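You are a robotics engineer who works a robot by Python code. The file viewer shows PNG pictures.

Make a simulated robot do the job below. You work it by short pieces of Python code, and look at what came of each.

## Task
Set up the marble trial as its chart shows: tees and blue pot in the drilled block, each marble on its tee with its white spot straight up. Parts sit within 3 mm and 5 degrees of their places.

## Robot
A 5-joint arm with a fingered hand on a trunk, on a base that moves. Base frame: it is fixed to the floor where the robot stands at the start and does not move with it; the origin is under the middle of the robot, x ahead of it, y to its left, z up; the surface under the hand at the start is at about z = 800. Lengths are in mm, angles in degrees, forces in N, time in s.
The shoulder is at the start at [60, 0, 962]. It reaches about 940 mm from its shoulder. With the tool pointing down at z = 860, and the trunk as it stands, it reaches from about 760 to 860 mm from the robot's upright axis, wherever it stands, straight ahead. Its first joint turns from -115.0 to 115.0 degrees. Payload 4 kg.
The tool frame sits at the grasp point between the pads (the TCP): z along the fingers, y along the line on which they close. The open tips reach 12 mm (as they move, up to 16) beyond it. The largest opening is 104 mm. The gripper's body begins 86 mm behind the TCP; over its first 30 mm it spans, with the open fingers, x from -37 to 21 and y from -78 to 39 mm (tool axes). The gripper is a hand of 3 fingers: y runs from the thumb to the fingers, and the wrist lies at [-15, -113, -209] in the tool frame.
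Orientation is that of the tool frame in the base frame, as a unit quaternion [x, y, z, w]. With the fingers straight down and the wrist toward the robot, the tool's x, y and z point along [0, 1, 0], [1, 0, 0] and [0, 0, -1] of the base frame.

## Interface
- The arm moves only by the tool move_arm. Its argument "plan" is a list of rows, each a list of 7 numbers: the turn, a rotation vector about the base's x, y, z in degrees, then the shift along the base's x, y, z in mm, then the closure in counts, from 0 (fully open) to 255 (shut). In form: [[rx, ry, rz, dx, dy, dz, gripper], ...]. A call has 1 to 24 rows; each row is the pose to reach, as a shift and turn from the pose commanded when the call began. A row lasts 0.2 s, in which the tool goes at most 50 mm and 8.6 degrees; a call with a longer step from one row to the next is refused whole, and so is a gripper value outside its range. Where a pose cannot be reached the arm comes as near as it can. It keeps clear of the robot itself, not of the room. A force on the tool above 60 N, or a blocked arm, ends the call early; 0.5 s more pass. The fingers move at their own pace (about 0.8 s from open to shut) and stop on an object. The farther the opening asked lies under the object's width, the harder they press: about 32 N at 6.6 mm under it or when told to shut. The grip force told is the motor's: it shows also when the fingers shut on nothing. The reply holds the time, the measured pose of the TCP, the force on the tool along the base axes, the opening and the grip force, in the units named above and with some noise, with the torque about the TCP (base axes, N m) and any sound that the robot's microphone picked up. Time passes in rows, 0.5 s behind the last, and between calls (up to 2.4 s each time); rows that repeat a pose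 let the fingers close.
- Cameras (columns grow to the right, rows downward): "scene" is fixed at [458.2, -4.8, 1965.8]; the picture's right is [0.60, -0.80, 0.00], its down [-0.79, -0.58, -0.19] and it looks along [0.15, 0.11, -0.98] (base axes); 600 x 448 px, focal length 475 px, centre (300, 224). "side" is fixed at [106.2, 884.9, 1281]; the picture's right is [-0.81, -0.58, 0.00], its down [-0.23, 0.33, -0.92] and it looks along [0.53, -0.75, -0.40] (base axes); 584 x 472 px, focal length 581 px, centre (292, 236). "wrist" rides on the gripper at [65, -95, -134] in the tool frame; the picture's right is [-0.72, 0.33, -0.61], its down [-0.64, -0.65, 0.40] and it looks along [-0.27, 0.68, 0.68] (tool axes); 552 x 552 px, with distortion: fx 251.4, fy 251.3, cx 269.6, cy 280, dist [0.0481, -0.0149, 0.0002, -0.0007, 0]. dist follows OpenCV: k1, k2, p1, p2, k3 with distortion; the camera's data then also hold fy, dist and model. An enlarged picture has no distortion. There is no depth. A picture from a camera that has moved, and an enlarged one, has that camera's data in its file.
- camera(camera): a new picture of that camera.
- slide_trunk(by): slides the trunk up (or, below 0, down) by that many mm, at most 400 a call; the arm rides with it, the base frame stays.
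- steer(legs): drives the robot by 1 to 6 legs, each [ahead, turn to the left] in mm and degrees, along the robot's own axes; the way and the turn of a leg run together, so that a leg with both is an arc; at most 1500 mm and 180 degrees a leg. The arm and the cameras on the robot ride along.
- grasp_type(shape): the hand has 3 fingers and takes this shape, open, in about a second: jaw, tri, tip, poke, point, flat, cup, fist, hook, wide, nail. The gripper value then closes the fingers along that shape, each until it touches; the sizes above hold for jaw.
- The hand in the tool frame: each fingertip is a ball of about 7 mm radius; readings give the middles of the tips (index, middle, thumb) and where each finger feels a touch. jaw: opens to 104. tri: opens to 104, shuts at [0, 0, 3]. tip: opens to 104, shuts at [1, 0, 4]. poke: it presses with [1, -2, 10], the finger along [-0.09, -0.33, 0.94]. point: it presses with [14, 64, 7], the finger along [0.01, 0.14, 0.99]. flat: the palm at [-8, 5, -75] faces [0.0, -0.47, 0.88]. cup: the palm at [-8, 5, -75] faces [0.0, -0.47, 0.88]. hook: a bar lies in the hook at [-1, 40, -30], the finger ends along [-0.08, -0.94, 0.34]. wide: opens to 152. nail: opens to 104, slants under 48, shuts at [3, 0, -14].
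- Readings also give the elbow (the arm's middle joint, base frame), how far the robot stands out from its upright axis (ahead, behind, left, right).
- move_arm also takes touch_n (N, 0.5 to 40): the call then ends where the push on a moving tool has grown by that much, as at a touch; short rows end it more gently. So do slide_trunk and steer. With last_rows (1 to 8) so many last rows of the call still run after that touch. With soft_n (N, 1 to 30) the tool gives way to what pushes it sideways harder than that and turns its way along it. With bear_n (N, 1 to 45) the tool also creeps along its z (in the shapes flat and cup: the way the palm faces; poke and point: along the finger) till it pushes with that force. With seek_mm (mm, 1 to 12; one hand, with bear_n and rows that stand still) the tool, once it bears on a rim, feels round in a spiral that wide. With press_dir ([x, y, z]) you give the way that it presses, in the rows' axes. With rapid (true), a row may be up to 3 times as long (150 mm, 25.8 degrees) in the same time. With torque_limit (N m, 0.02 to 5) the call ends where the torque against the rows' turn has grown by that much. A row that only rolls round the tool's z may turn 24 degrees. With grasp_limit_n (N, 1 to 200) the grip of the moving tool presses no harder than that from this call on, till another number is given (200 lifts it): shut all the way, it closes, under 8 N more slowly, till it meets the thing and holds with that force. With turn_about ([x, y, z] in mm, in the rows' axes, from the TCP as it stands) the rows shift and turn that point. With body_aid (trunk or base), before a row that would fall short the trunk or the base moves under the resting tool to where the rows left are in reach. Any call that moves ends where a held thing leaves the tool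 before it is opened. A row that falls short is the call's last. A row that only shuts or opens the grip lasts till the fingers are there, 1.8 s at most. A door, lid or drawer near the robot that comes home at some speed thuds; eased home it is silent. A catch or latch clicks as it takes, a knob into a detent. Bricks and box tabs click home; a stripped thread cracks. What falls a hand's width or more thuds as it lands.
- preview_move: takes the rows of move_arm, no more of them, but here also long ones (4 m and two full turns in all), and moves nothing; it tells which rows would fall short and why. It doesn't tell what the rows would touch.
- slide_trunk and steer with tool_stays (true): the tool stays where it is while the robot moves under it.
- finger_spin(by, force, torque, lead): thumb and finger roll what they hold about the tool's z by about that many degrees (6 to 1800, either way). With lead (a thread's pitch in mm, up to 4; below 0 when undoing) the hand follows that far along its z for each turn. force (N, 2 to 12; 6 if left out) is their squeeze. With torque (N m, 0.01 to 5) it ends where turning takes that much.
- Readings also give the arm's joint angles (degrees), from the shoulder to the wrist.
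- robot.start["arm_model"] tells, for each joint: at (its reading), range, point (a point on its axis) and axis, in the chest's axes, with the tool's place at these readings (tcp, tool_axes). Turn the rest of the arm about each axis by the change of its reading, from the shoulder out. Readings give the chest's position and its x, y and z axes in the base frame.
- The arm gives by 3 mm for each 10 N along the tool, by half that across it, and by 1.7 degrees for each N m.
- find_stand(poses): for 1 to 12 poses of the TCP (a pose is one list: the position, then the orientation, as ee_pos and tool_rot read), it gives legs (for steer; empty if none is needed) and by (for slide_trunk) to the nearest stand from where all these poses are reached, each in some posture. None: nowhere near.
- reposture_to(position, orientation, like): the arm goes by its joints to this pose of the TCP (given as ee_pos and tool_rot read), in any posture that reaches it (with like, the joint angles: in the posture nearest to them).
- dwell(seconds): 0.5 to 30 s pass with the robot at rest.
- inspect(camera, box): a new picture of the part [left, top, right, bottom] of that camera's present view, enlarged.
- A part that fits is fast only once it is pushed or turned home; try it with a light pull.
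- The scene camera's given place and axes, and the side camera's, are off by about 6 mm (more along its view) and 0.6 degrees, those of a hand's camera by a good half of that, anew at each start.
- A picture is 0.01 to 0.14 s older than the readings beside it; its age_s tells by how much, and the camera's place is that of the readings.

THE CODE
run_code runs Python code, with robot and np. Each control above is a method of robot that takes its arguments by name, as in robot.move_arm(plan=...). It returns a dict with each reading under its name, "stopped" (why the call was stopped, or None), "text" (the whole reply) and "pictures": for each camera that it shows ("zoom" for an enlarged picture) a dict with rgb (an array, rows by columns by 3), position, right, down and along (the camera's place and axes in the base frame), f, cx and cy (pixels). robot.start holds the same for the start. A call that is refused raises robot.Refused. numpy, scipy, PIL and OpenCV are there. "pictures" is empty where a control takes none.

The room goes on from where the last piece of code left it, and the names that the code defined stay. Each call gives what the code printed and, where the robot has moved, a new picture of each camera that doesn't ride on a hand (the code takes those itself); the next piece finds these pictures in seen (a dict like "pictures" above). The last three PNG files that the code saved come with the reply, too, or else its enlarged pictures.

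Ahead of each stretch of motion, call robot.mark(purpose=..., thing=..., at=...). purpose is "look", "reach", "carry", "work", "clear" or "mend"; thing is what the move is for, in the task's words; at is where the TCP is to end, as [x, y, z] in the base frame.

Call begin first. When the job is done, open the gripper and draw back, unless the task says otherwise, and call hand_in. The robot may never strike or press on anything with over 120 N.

Request:
begin()

```text
The code runs in /workdir/runs/start0.
time_s: 0.0
ee_pos: [584.2, -337.6, 1021.0]
tool_rot: [0.884, 0.467, 0.0, -0.001]
wrist_force: [0.1, -0.6, -0.2]
ft_torque: [-0.02, -0.01, -0.04]
opening: 103.6
grasp_force: 0.1
shape: jaw
fingertips: [[6.0, 58.4, 2.4], [-10.5, 60.0, 4.2], [0.1, -59.0, 2.4]]
joint angles: [34.2, 20.7, 0.0, 81.3, 0.0, 40.9, 0.2]
elbow: [185.1, -85.9, 1266.0]
trunk travel left (down, up): [-475.0, 515.0]
robot x, y, heading: [1.4, -2.1, -0.1]
stands out: [647.0, 286.0, 326.0, 397.0]
chest position: [-0.4, -0.5, 963.6]
chest axes: [[1.0, 0.0, 0.0], [0.0, 1.0, 0.0], [0.0, 0.0, 1.0]]
at 0 s; pictures: scene, side
```

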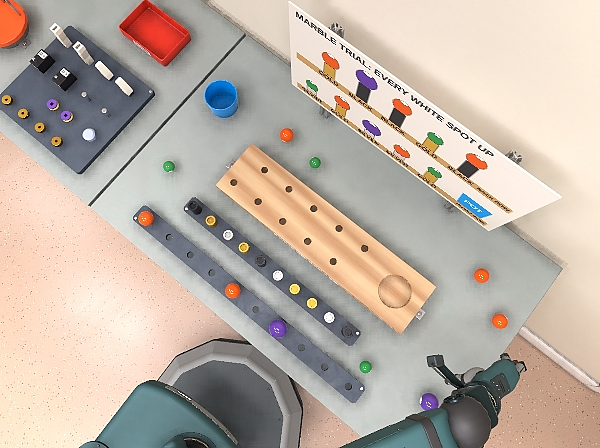

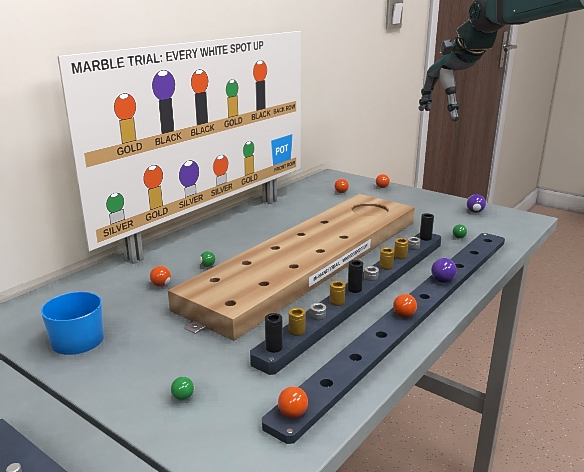

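```python
import json
from PIL import Image
print(robot.start.keys())
for k,v in robot.start.items():
    if k not in ('pictures','text'): print(k,v)
for k,p in robot.start['pictures'].items():
    print(k,{a:b for a,b in p.items() if a!='rgb'})
r=robot.inspect(camera='side',box=[50,20,310,260])
print(r['text']); 
print({a:b for a,b in r['pictures']['zoom'].items() if a!='rgb'}, r['pictures']['zoom']['rgb'].shape)
r=robot.inspect(camera='scene',box=[280,0,570,240])
r=robot.inspect(camera='side',box=[240,190,450,400])
```

```text
dict_keys(['stopped', 'text', 'time_s', 'ee_pos', 'tool_rot', 'wrist_force', 'ft_torque', 'opening', 'grasp_force', 'shape', 'fingertips', 'joint angles', 'elbow', 'trunk travel left (down, up)', 'robot x, y, heading', 'stands out', 'chest position', 'chest axes', 'pictures', 'arm_model'])
stopped None
time_s 0.0
ee_pos [584.2, -337.6, 1021.0]
tool_rot [0.884, 0.467, 0.0, -0.001]
wrist_force [0.1, -0.6, -0.2]
ft_torque [-0.02, -0.01, -0.04]
opening 103.6
grasp_force 0.1
shape jaw
fingertips [[6.0, 58.4, 2.4], [-10.5, 60.0, 4.2], [0.1, -59.0, 2.4]]
joint angles [34.2, 20.7, 0.0, 81.3, 0.0, 40.9, 0.2]
elbow [185.1, -85.9, 1266.0]
trunk travel left (down, up) [-475.0, 515.0]
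robot x, y, heading [1.4, -2.1, -0.1]
stands out [647.0, 286.0, 326.0, 397.0]
chest position [-0.4, -0.5, 963.6]
chest axes [[1.0, 0.0, 0.0], [0.0, 1.0, 0.0], [0.0, 0.0, 1.0]]
arm_model {'at': [34.19, 20.74, 0.0, 81.32, 0.0, 40.93, 0.16], 'range': [[-112.0, 112.0], [-18.0, 155.0], [0.0, 0.0], [2.0, 147.0], [0.0, 0.0], [-115.0, 115.0], [-172.0, 172.0]], 'point': [[60.0, 0.0, -99.9], [60.0, 0.0, 0.1], [89.8, -20.3, 95.3], [188.3, -87.2, 304.2], [286.5, -153.9, 317.1], [481.6, -286.4, 266.7], [516.5, -310.1, 210.8]], 'axis': [[0.0, 0.0, -1.0], [0.5619, 0.8272, 0.0], [0.0, 0.0, 0.0], [0.5619, 0.8272, 0.0], [0.0, 0.0, 0.0], [0.5619, 0.8272, 0.0], [0.4979, -0.3382, -0.7985]], 'slides': [False, False, False, False, False, False, False], 'tcp': [584.1, -337.6, 57.5], 'tool_axes': [[0.5637, 0.826, 0.0017], [0.826, -0.5637, 0.0002], [0.0011, 0.0013, -1.0]]}
scene {'position': array([ 458.2,   -4.8, 1965.8]), 'right': array([ 0.5958, -0.8032,  0.    ]), 'down': array([-0.7885, -0.5849, -0.1902]), 'along': array([ 0.1528,  0.1133, -0.9817]), 'f': 475.0, 'cx': 300.0, 'cy': 224.0, 'age_s': 0.09}
wrist {'position': array([ 541.8, -230. , 1154.2]), 'right': array([-0.1373, -0.7779,  0.6132]), 'down': array([-0.8994, -0.1615, -0.4061]), 'along': array([ 0.415 , -0.6072, -0.6775]), 'f': 251.4, 'cx': 269.6, 'cy': 280.0, 'fy': 251.3, 'dist': array([ 0.0481, -0.0149,  0.0002, -0.0007,  0.    ]), 'model': 'radial', 'age_s': 0.036}
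side {'position': array([ 106.2,  884.9, 1281. ]), 'right': array([-0.814 , -0.5808,  0.    ]), 'down': array([-0.2334,  0.3271, -0.9157]), 'along': array([ 0.5319, -0.7454, -0.4018]), 'f': 581.0, 'cx': 292.0, 'cy': 236.0, 'age_s': 0.039}
1.97 times; it has an f, cx and cy of its own
{'position': array([ 106.2,  884.9, 1281. ]), 'right': array([-0.814 , -0.5808,  0.    ]), 'down': array([-0.2334,  0.3271, -0.9157]), 'along': array([ 0.5319, -0.7454, -0.4018]), 'f': 1142.7, 'cx': 512.3, 'cy': 424.8, 'age_s': 0.039} (472, 584, 3)
at 0 s; pictures: 002_zoom.png, 003_zoom.png, 004_zoom.png
```

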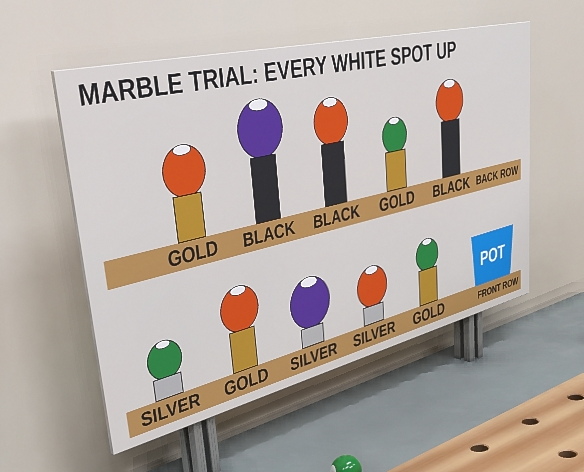

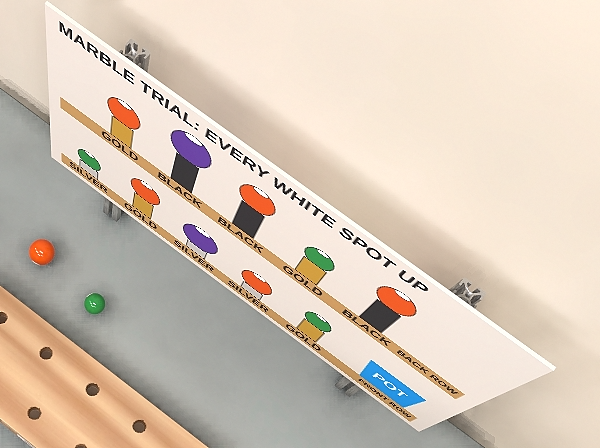

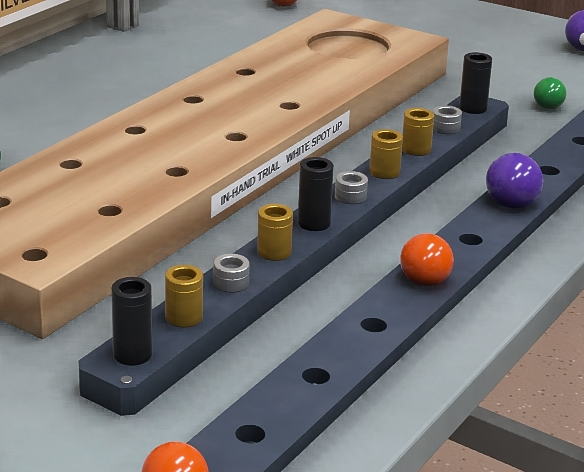

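```python
Z={}
def zoom(cam,box,name=None):
    r=robot.inspect(camera=cam,box=box)
    p=r['pictures']['zoom']
    if name: Z[name]=p
    return p
p=zoom('scene',[200,130,334,230],'s_blkL')
p=zoom('scene',[270,190,404,290],'s_blkM')
p=zoom('scene',[320,240,454,340],'s_blkR')
for k,p in Z.items(): print(k,p['f'],p['cx'],p['cy'],p['rgb'].shape)
```

```text
s_blkL 2127.0 447.8 421.0 (448, 600, 3)
s_blkM 2127.0 134.3 152.4 (448, 600, 3)
s_blkR 2127.0 -89.6 -71.5 (448, 600, 3)
at 0 s; pictures: 005_zoom.png, 006_zoom.png, 007_zoom.png
```

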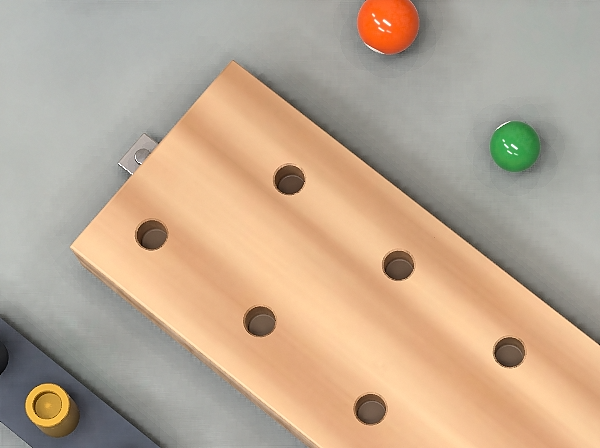

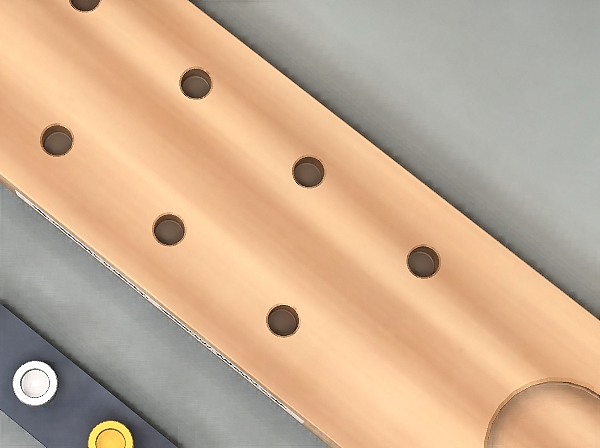

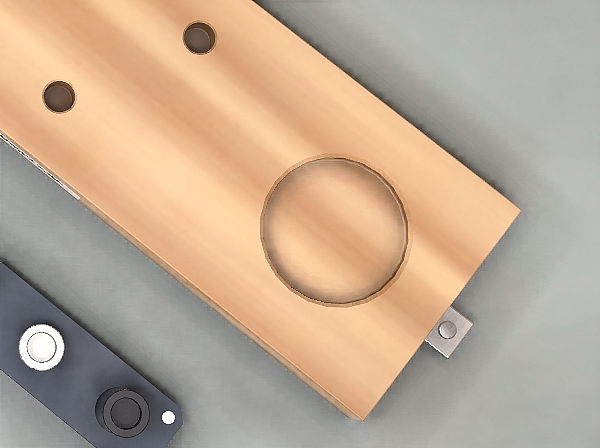

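```python
p=zoom('scene',[125,185,259,285],'s_rackL')
p=zoom('scene',[210,245,344,345],'s_rackM')
p=zoom('scene',[270,300,404,400],'s_rackR')
for k,p in Z.items(): print(k,p['f'],p['cx'],p['cy'],p['rgb'].shape)
```

```text
s_blkL 2127.0 447.8 421.0 (448, 600, 3)
s_blkM 2127.0 134.3 152.4 (448, 600, 3)
s_blkR 2127.0 -89.6 -71.5 (448, 600, 3)
s_rackL 2127.0 783.6 174.7 (448, 600, 3)
s_rackM 2127.0 403.0 -93.9 (448, 600, 3)
s_rackR 2127.0 134.3 -340.2 (448, 600, 3)
at 0 s; pictures: 008_zoom.png, 009_zoom.png, 010_zoom.png
```

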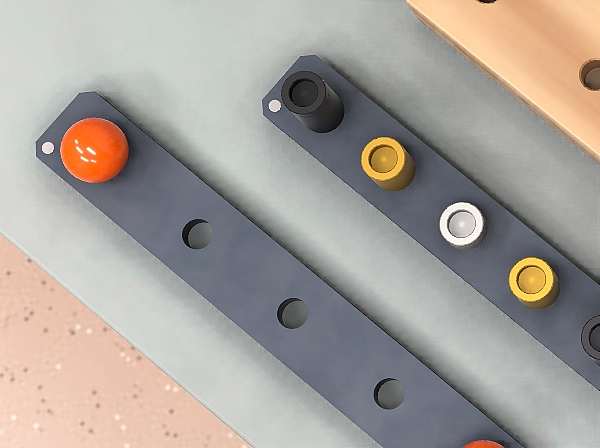

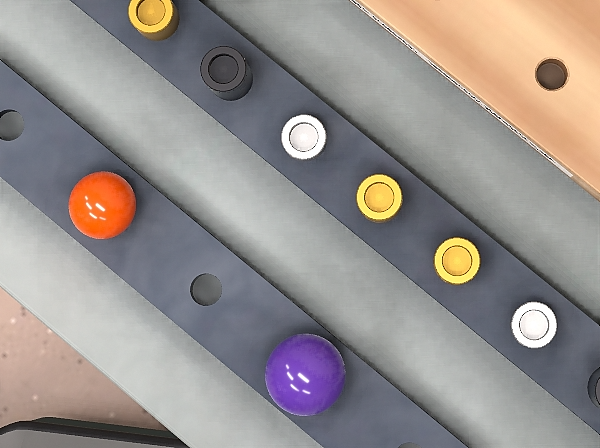

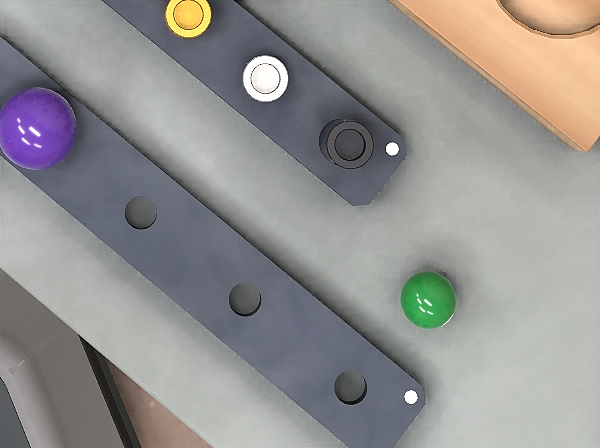

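```python
p=zoom('side',[245,265,365,375],'d_rackL')
p=zoom('side',[335,200,455,300],'d_rackR')
Image.fromarray(Z['d_rackL']['rgb']).save('a.png')
Image.fromarray(Z['d_rackR']['rgb']).save('b.png')
r=robot.camera(camera='wrist')
W0=r['pictures']['wrist']
Image.fromarray(W0['rgb']).resize((1104,1104),Image.LANCZOS).save('c.png')
for k,p in Z.items(): print(k,p['f'],p['cx'],p['cy'],p['rgb'].shape)
```

```text
s_blkL 2127.0 447.8 421.0 (448, 600, 3)
s_blkM 2127.0 134.3 152.4 (448, 600, 3)
s_blkR 2127.0 -89.6 -71.5 (448, 600, 3)
s_rackL 2127.0 783.6 174.7 (448, 600, 3)
s_rackM 2127.0 403.0 -93.9 (448, 600, 3)
s_rackR 2127.0 134.3 -340.2 (448, 600, 3)
d_rackL 2493.1 236.2 -124.4 (472, 584, 3)
d_rackR 2742.5 -194.2 169.9 (472, 584, 3)
at 0 s; pictures: a.png, b.png, c.png
```

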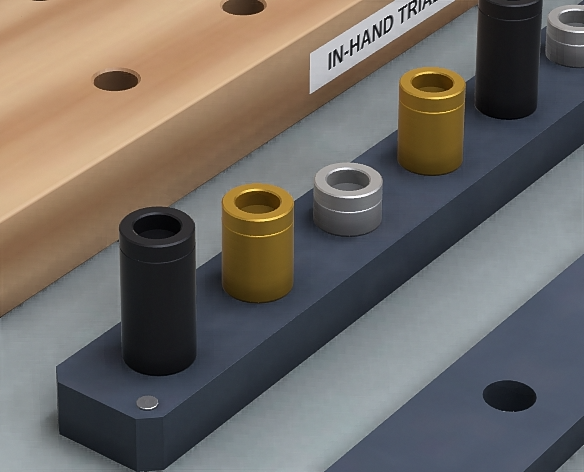

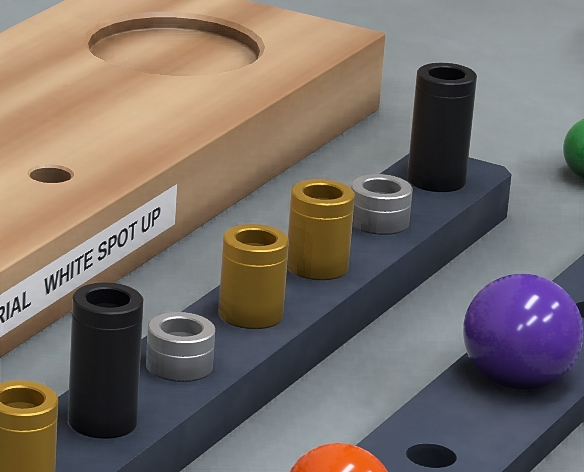

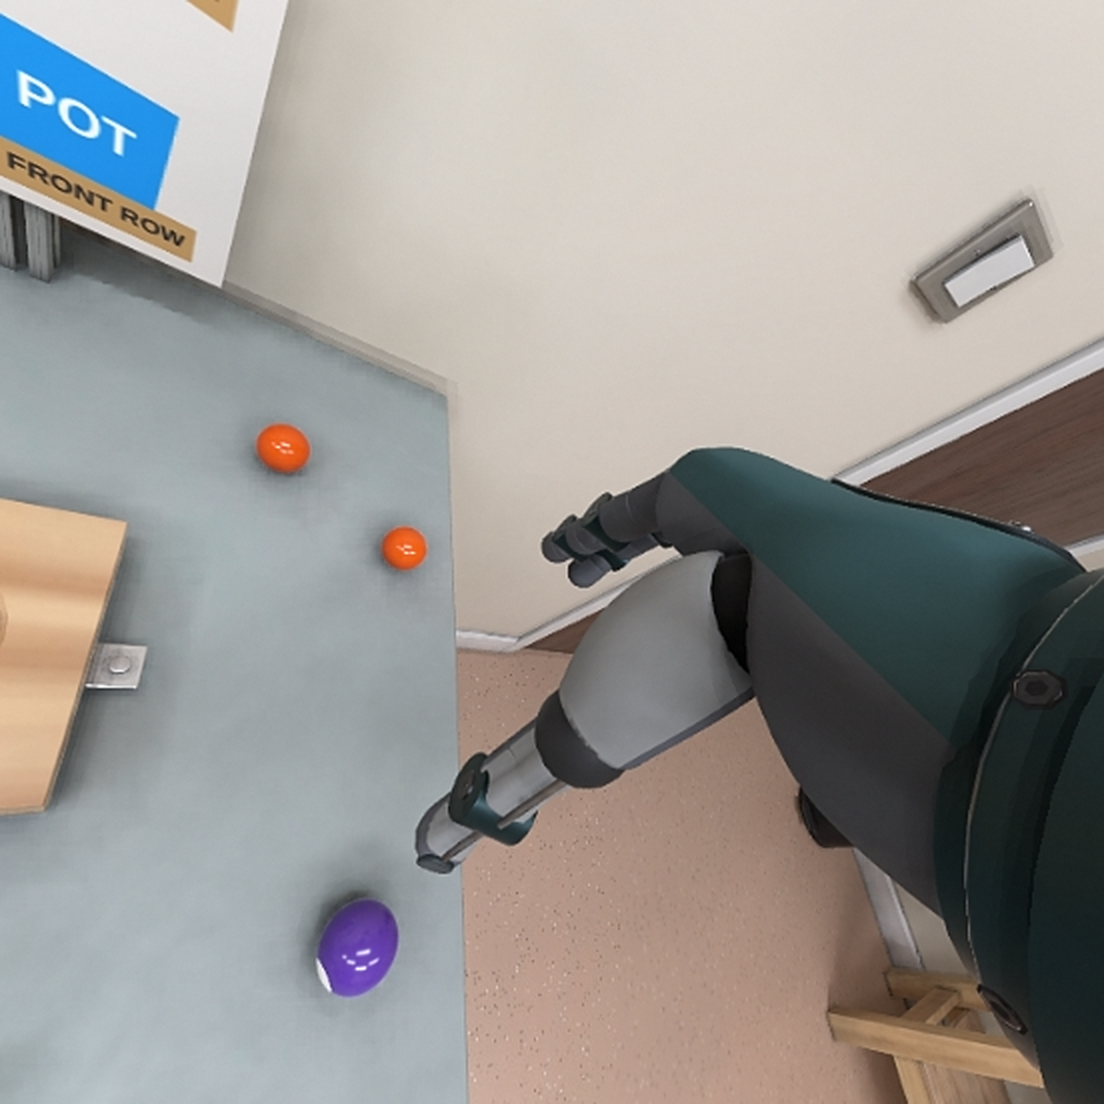

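```python
from PIL import ImageDraw
mar_scene={'O1':(146,218),'O2':(232.5,290.5),'P1':(278.5,328.5),'G1':(366,367),'P2':(429,402),'O3':(500,321),'O4':(481.5,275.5),'G2':(315,163),'O5':(286.5,135),'G3':(168.5,167)}
mar_side={'O1':(293,402),'O2':(404.5,305),'P1':(443,269.5),'G1':(460,231),'P2':(477,203),'O3':(382.5,181),'O4':(341.5,186),'G2':(208,259),'O5':(160.5,275.5),'G3':(182,388)}
def montage(ims,labels,ncol,fn,sz=None):
    h,w=ims[0].shape[:2] if sz is None else (sz,sz)
    nr=(len(ims)+ncol-1)//ncol
    M=Image.new('RGB',(w*ncol,h*nr))
    for i,(im,l) in enumerate(zip(ims,labels)):
        I=Image.fromarray(np.ascontiguousarray(im)).resize((w,h),Image.LANCZOS)
        ImageDraw.Draw(I).text((4,4),l,fill=(255,255,0))
        M.paste(I,((i%ncol)*w,(i//ncol)*h))
    M.save(fn)
ims=[];ls=[]
for k,(u,v) in mar_scene.items():
    p=zoom('scene',[u-25,v-19,u+25,v+19],'ms_'+k)
    ims.append(p['rgb'][224-150:224+150,150:450]); ls.append(k+' scene')
print(p['f'],p['cx'],p['cy'])
montage(ims,ls,5,'a.png')
ims=[];ls=[]
for k,(u,v) in mar_side.items():
    p=zoom('side',[u-30,v-24,u+30,v+24],'md_'+k)
    ims.append(p['rgb'][236-150:236+150,292-150:292+150]); ls.append(k+' side')
print(p['f'],p['cx'],p['cy'])
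montage(ims,ls,5,'b.png')
```

```text
5600.3 1850.3 896.0
5655.4 1362.7 -1243.5
at 0 s; pictures: a.png, b.png
```

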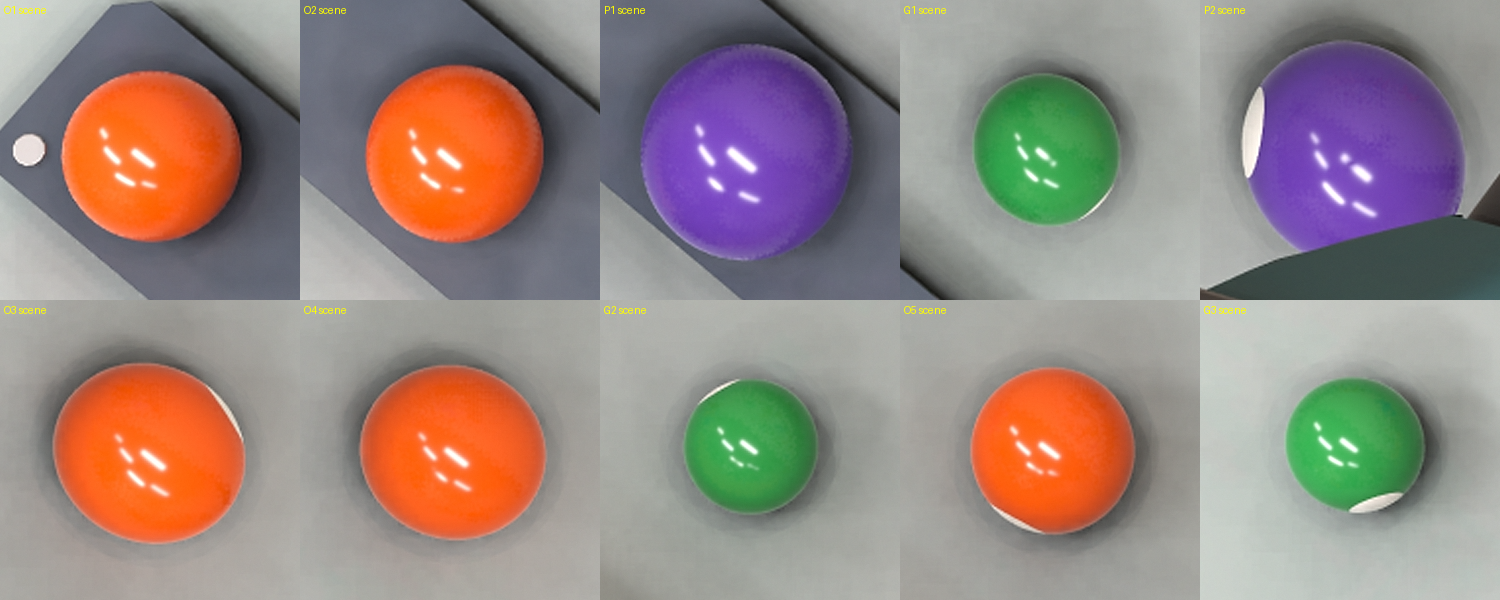

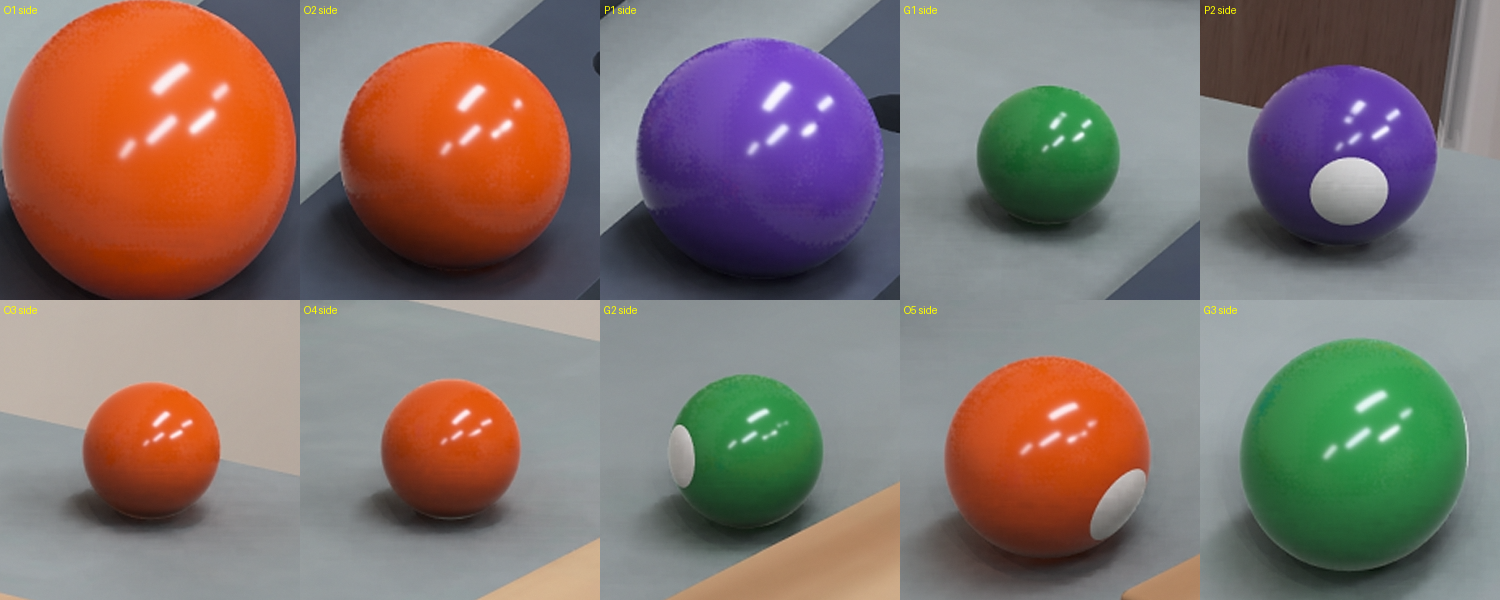

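```python
import cv2
from scipy.spatial.transform import Rotation as Rot
from scipy.optimize import least_squares
np.set_printoptions(precision=2,suppress=True,linewidth=160)
SC=robot.start['pictures']['scene']; SD=robot.start['pictures']['side']
def camR(p):
    R=np.array([p['right'],p['down'],p['along']],float)
    U,_,Vt=np.linalg.svd(R); return U@Vt
def ray(p,u,v):
    x=np.array([(u-p['cx'])/p['f'],(v-p['cy'])/p.get('fy',p['f']),1.])
    if 'dist' in p and p['dist'] is not None:
        K=np.array([[p['f'],0,p['cx']],[0,p['fy'],p['cy']],[0,0,1.]])
        x[:2]=cv2.undistortPoints(np.array([[[u,v]]],float),K,np.array(p['dist'],float))[0,0]
    d=camR(p).T@x; return np.array(p['position'],float),d/np.linalg.norm(d)
def atz(p,u,v,z):
    o,d=ray(p,u,v); return o+d*(z-o[2])/d[2]
def tri(rays):
    A=np.zeros((3,3));b=np.zeros(3)
    for o,d in rays:
        M=np.eye(3)-np.outer(d,d);A+=M;b+=M@o
    X=np.linalg.solve(A,b)
    return X,[np.linalg.norm(np.cross(X-o,d)) for o,d in rays]
for k in mar_scene:
    X,e=tri([ray(SC,*mar_scene[k]),ray(SD,*mar_side[k])]); print(k,X,np.round(e,1))
hs={'F1':('s_blkL',151.5,234.5),'F2':('s_blkL',260,321),'F3':('s_blkL',370.5,409),'F4':('s_blkM',169,229.5),'F5':('s_blkM',283,320.5),
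    'B1':('s_blkL',289.5,179),'B2':('s_blkL',398.5,265),'B3':('s_blkL',509.5,352),'B4':('s_blkM',308.5,171.5),'B5':('s_blkM',423.5,261.5)}
hd={'F1':(230.5,303),'F2':(263.5,284),'F3':(293.5,266.5),'F4':(320.5,251),'F5':(344,237),'B1':(215,280),'B2':(247.5,263),'B3':(276.5,248),'B4':(302,234.5),'B5':(324.5,222)}
for k in hs:
    n,u,v=hs[k]
    X,e=tri([ray(Z[n],u,v),ray(SD,*hd[k])]); print(k,X,np.round(e,1))
for i in range(5):
    r=robot.camera(camera='wrist'); print(r['text']); print(r['pictures']['wrist']['position'],r['pictures']['wrist']['along'].round(4).tolist())
print(r.keys())
```

```text
O1 [423.08 438.34 827.35] [0.3 0.3]
O2 [411.69 159.74 829.22] [1.2 1.2]
P1 [407.12  19.04 832.8 ] [1.8 1.8]
G1 [ 457.43 -197.33  815.92] [1.3 1.3]
P2 [ 479.49 -356.    823.68] [0.6 0.6]
O3 [ 733.07 -391.55  817.11] [1.9 1.9]
O4 [ 798.07 -298.66  816.57] [1.9 1.9]
G2 [787.99 192.42 813.3 ] [1.5 1.5]
O5 [803.39 294.23 817.85] [1.3 1.3]
G3 [558.92 484.02 814.09] [2.1 2.1]
F1 [621.81 319.36 837.12] [1.3 1.3]
F2 [619.02 241.98 836.25] [1.7 1.7]
F3 [615.68 163.88 836.65] [1.6 1.6]
F4 [612.1   85.94 837.03] [1.1 1.1]
F5 [609.09   8.24 837.34] [1.5 1.5]
B1 [692.01 277.59 836.53] [0.9 0.9]
B2 [688.38 199.53 836.91] [0.7 0.7]
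B3 [684.97 121.54 836.91] [0.4 0.4]
B4 [681.99  44.02 836.88] [0.6 0.6]
B5 [679.58 -33.6  837.2 ] [1.4 1.4]
taken
[ 541.8 -230.  1154.2] [0.415, -0.6072, -0.6775]
taken
[ 541.8 -230.  1154.2] [0.415, -0.6072, -0.6775]
taken
[ 541.8 -230.  1154.2] [0.415, -0.6072, -0.6775]
taken
[ 541.8 -230.  1154.2] [0.415, -0.6072, -0.6775]
taken
[ 541.8 -230.  1154.2] [0.415, -0.6072, -0.6775]
dict_keys(['stopped', 'text', 'taken', 'pictures'])
at 0 s; pictures: none, as the robot has not moved
```

```python
AM=robot.start['arm_model']
JI=[0,1,3,5,6]
Q0=np.array(AM['at'])[JI]; PT=np.array(AM['point'])[JI]; AX=np.array(AM['axis'])[JI]; AX/=np.linalg.norm(AX,axis=1)[:,None]
QR=np.array(AM['range'])[JI]
T0p=np.array(AM['tcp']); T0R=np.array(AM['tool_axes']).T
U,_,Vt=np.linalg.svd(T0R);T0R=U@Vt
def fk_chest(q,links=False):
    R=np.eye(3);t=np.zeros(3);pts=[]
    for i in range(5):
        pts.append(R@PT[i]+t)
        Ri=Rot.from_rotvec(AX[i]*np.radians(q[i]-Q0[i])).as_matrix()
        ti=PT[i]-Ri@PT[i]
        t=R@ti+t;R=R@Ri
    if links: return R@T0p+t,R@T0R,pts
    return R@T0p+t,R@T0R
print(fk_chest([0,0,0,0,0],True))
print('roll axis tool',T0R.T@AX[4],'J7 pt',T0R.T@(PT[4]-T0p),'J6 pt',T0R.T@(PT[3]-T0p))
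R0=Rot.from_quat(robot.start['tool_rot']).as_matrix(); p0=np.array(robot.start['ee_pos'])
def row_to(p,R,g,pc=p0,Rc=R0):
    return list(np.degrees(Rot.from_matrix(R@Rc.T).as_rotvec()))+list(p-pc)+[g]
def ik_down(P,chz=963.6):
    def f(q):
        p,R=fk_chest(q); p=p+[0,0,chz]
        return np.r_[p-P,200*R[:2,2]]
    s=least_squares(f,Q0); return s.x,fk_chest(s.x)[1]
for P in [(470,100,860),(620,100,860),(400,0,860),(800,-300,815),(560,484,815)]:
    q,R=ik_down(np.array(P,float))
    r=robot.preview_move(plan=[row_to(np.array(P,float),R,0)])
    print(P,q,r['text'])
print(r.keys())
```

```text
(array([ 95.27,  15.13, 929.4 ]), array([[-0. , -0.8,  0.6],
       [ 1. ,  0. ,  0. ],
       [-0. ,  0.6,  0.8]]), [array([ 60. ,   0. , -99.9]), array([60. ,  0. ,  0.1]), array([ 97.39,  -0.04, 339.43]), array([ 59.98,  -0.01, 693.99]), array([ 59.94,  -0.01, 764.02])])
roll axis tool [-0.   0.6  0.8] J7 pt [ -15.13  -71.31 -153.34] J6 pt [ -15.13 -113.49 -209.25]
(470, 100, 860) [-11.65   0.26 136.7    6.04  -0.  ] would fall short: row 1 (row 1: the arm can't take that pose from this posture; short by 372.0 mm and 37.0 degrees; another posture of the arm reaches the last pose; with body_aid the robot looks for a place from which the rows are in reach)
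fingertips at the last pose, as now bent (base frame): [[526.0, 118.0, 856.0], [530.0, 101.0, 855.0], [412.0, 88.0, 856.0]]
(620, 100, 860) [ -8.6   21.29 108.28  13.43  -0.  ] every row is in reach
fingertips at the last pose, as now bent (base frame): [[676.0, 115.0, 856.0], [680.0, 98.0, 855.0], [562.0, 91.0, 856.0]]
(400, 0, 860) [  2.55 -13.63 150.47   6.16  -0.  ] would fall short: row 1 (row 1: the arm can't take that pose from this posture; short by 313.0 mm and 25.0 degrees; the last pose is in reach with the trunk moved by 300.0 mm; with body_aid the robot looks for a place from which the rows are in reach)
fingertips at the last pose, as now bent (base frame): [[458.0, 3.0, 856.0], [458.0, -14.0, 855.0], [341.0, 3.0, 856.0]]
(800, -300, 815) [23.16 68.55 32.09 42.36 -0.  ] every row is in reach
fingertips at the last pose, as now bent (base frame): [[856.0, -317.0, 811.0], [850.0, -333.0, 810.0], [746.0, -277.0, 811.0]]
(560, 484, 815) [-42.82  43.97  78.31  20.72  -0.  ] would fall short: row 1 (row 1: the arm can't take that pose from this posture; short by 338.0 mm and 30.0 degrees; another posture of the arm reaches the last pose; with body_aid the robot looks for a place from which the rows are in reach)
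fingertips at the last pose, as now bent (base frame): [[598.0, 528.0, 811.0], [611.0, 516.0, 810.0], [517.0, 444.0, 811.0]]
dict_keys(['stopped', 'text', 'would fall short', 'fingertips at the last pose, as now bent (base frame)', 'pictures'])
at 0 s; pictures: scene, side
```

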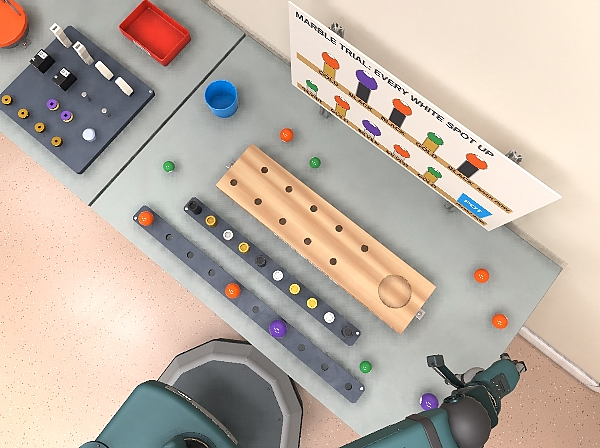

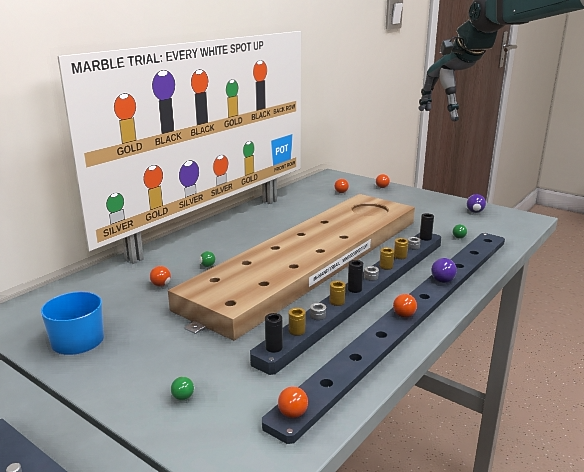

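```python
def fkw(q,chz=963.6):
    p,R=fk_chest(q); return p+[0,0,chz],R
def ik_pr(P,pitch,roll,chz=963.6):
    # pitch = q2+q4+q6 (roll axis angle from straight up), 143 => tool down with roll 0
    def f(x):
        q=[x[0],x[1],x[2],pitch-x[1]-x[2],roll]
        return fkw(q,chz)[0]-P
    s=least_squares(f,[-np.degrees(np.arctan2(P[1],P[0]-60)),20,100]); x=s.x
    return np.array([x[0],x[1],x[2],pitch-x[1]-x[2],roll]),np.linalg.norm(s.fun)
def prev_q(q1,n=24):
    rows=[row_to(*fkw(Q0+(q1-Q0)*(i+1)/n),0) for i in range(n)]
    return robot.preview_move(plan=rows)['text'].split('\n')[0][:330]
for P,pi,ro in [((470,100,860),143,0),((420,0,860),143,0),((560,484,815),143,0),((620,100,880),100,0),((620,100,880),190,0),((620,100,880),220,0),((620,100,880),143,90),((620,100,880),143,-90),((620,100,880),180,150),((620,100,880),120,-60),((420,160,830),190,0),((420,160,830),110,0)]:
    q,e=ik_pr(np.array(P,float),pi,ro)
    print(P,pi,ro,q,round(e,1),prev_q(q))
```

```text
(470, 100, 860) 143 0 [-11.65   0.26 136.7    6.04   0.  ] 0.0 every row is in reach
(420, 0, 860) 143 0 [  2.41  -9.95 147.23   5.71   0.  ] 0.0 every row is in reach
(560, 484, 815) 143 0 [-42.82  43.97  78.31  20.72   0.  ] 0.0 every row is in reach
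(620, 100, 880) 100 0 [ -8.6   22.27 133.47 -55.75   0.  ] 0.0 every row is in reach
(620, 100, 880) 190 0 [-8.6  51.82 50.38 87.8   0.  ] 0.0 every row is in reach
(620, 100, 880) 220 0 [ -8.44  78.06  12.31 129.63   0.  ] 52.7 would fall short: row 21, 22, 23, 24 (row 21: joint 4 at its end (1 is at the shoulder); short by 8.0 mm and 2.0 degrees; the last pose is in reach with the trunk moved by 100.0 mm; with body_aid the robot looks for a place from which the rows are in reach)
(620, 100, 880) 143 90 [ -6.56  16.62 117.36   9.02  90.  ] 0.0 every row is in reach
(620, 100, 880) 143 -90 [-13.68  18.15 111.49  13.36 -90.  ] 0.0 every row is in reach
(620, 100, 880) 180 150 [ -9.66  29.04  87.81  63.15 150.  ] 0.0 every row is in reach
(620, 100, 880) 120 -60 [-12.44  16.19 125.45 -21.64 -60.  ] 0.0 every row is in reach
(420, 160, 830) 190 0 [-21.76  24.54 105.83  59.63   0.  ] 0.0 every row is in reach
(420, 160, 830) 110 0 [-21.76  10.77 161.56 -62.33   0.  ] 0.0 would fall short: row 20, 21, 22, 23, 24 (row 20: joint 3 at its end (1 is at the shoulder); short by 11.0 mm and 1.0 degrees; the last pose is in reach with the trunk moved by 200.0 mm; with body_aid the robot looks for a place from which the rows are in reach)
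at 0 s; pictures: scene, side
```

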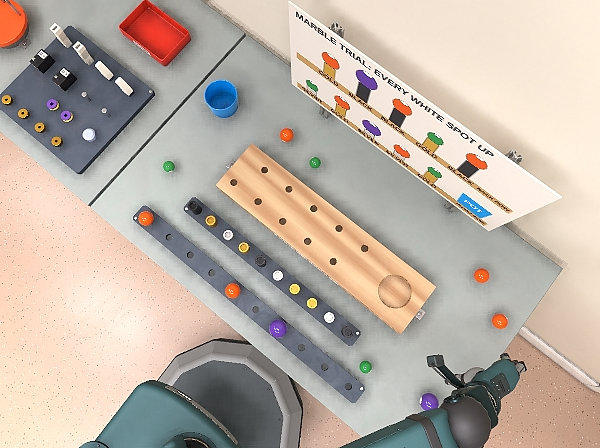

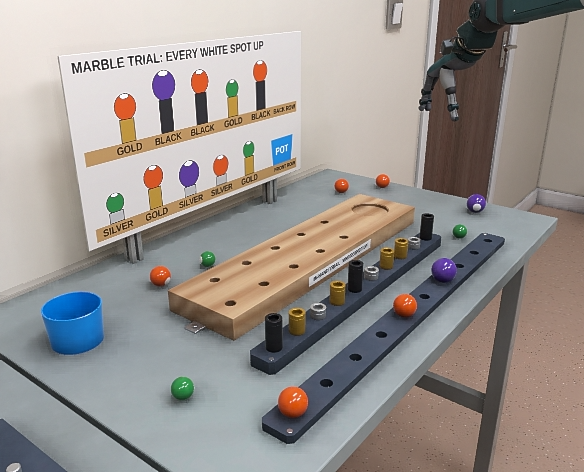

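```python
p=zoom('side',[395,0,555,130],'d_hand')
p=zoom('scene',[410,335,544,435],'s_hand')
p=zoom('side',[25,280,125,361],'d_pot')
p=zoom('scene',[182,68,262,128],'s_pot')
Image.fromarray(Z['d_hand']['rgb']).resize((1168,944),Image.LANCZOS).save('a.png')
Image.fromarray(Z['s_hand']['rgb']).resize((1200,896),Image.LANCZOS).save('b.png')
M=Image.new('RGB',(1184,472));M.paste(Image.fromarray(Z['d_pot']['rgb']),(0,0));M.paste(Image.fromarray(Z['s_pot']['rgb']),(584,0));M.save('c.png')
for k in ['d_hand','s_hand','d_pot','s_pot']: print(k,Z[k]['f'],Z[k]['cx'],Z[k]['cy'])
```

```text
d_hand 2109.6 -372.4 856.9
s_hand 2127.0 -492.5 -496.9
d_pot 3385.8 1556.5 -256.4
s_pot 3546.9 882.4 1164.8
at 0 s; pictures: a.png, b.png, c.png
```

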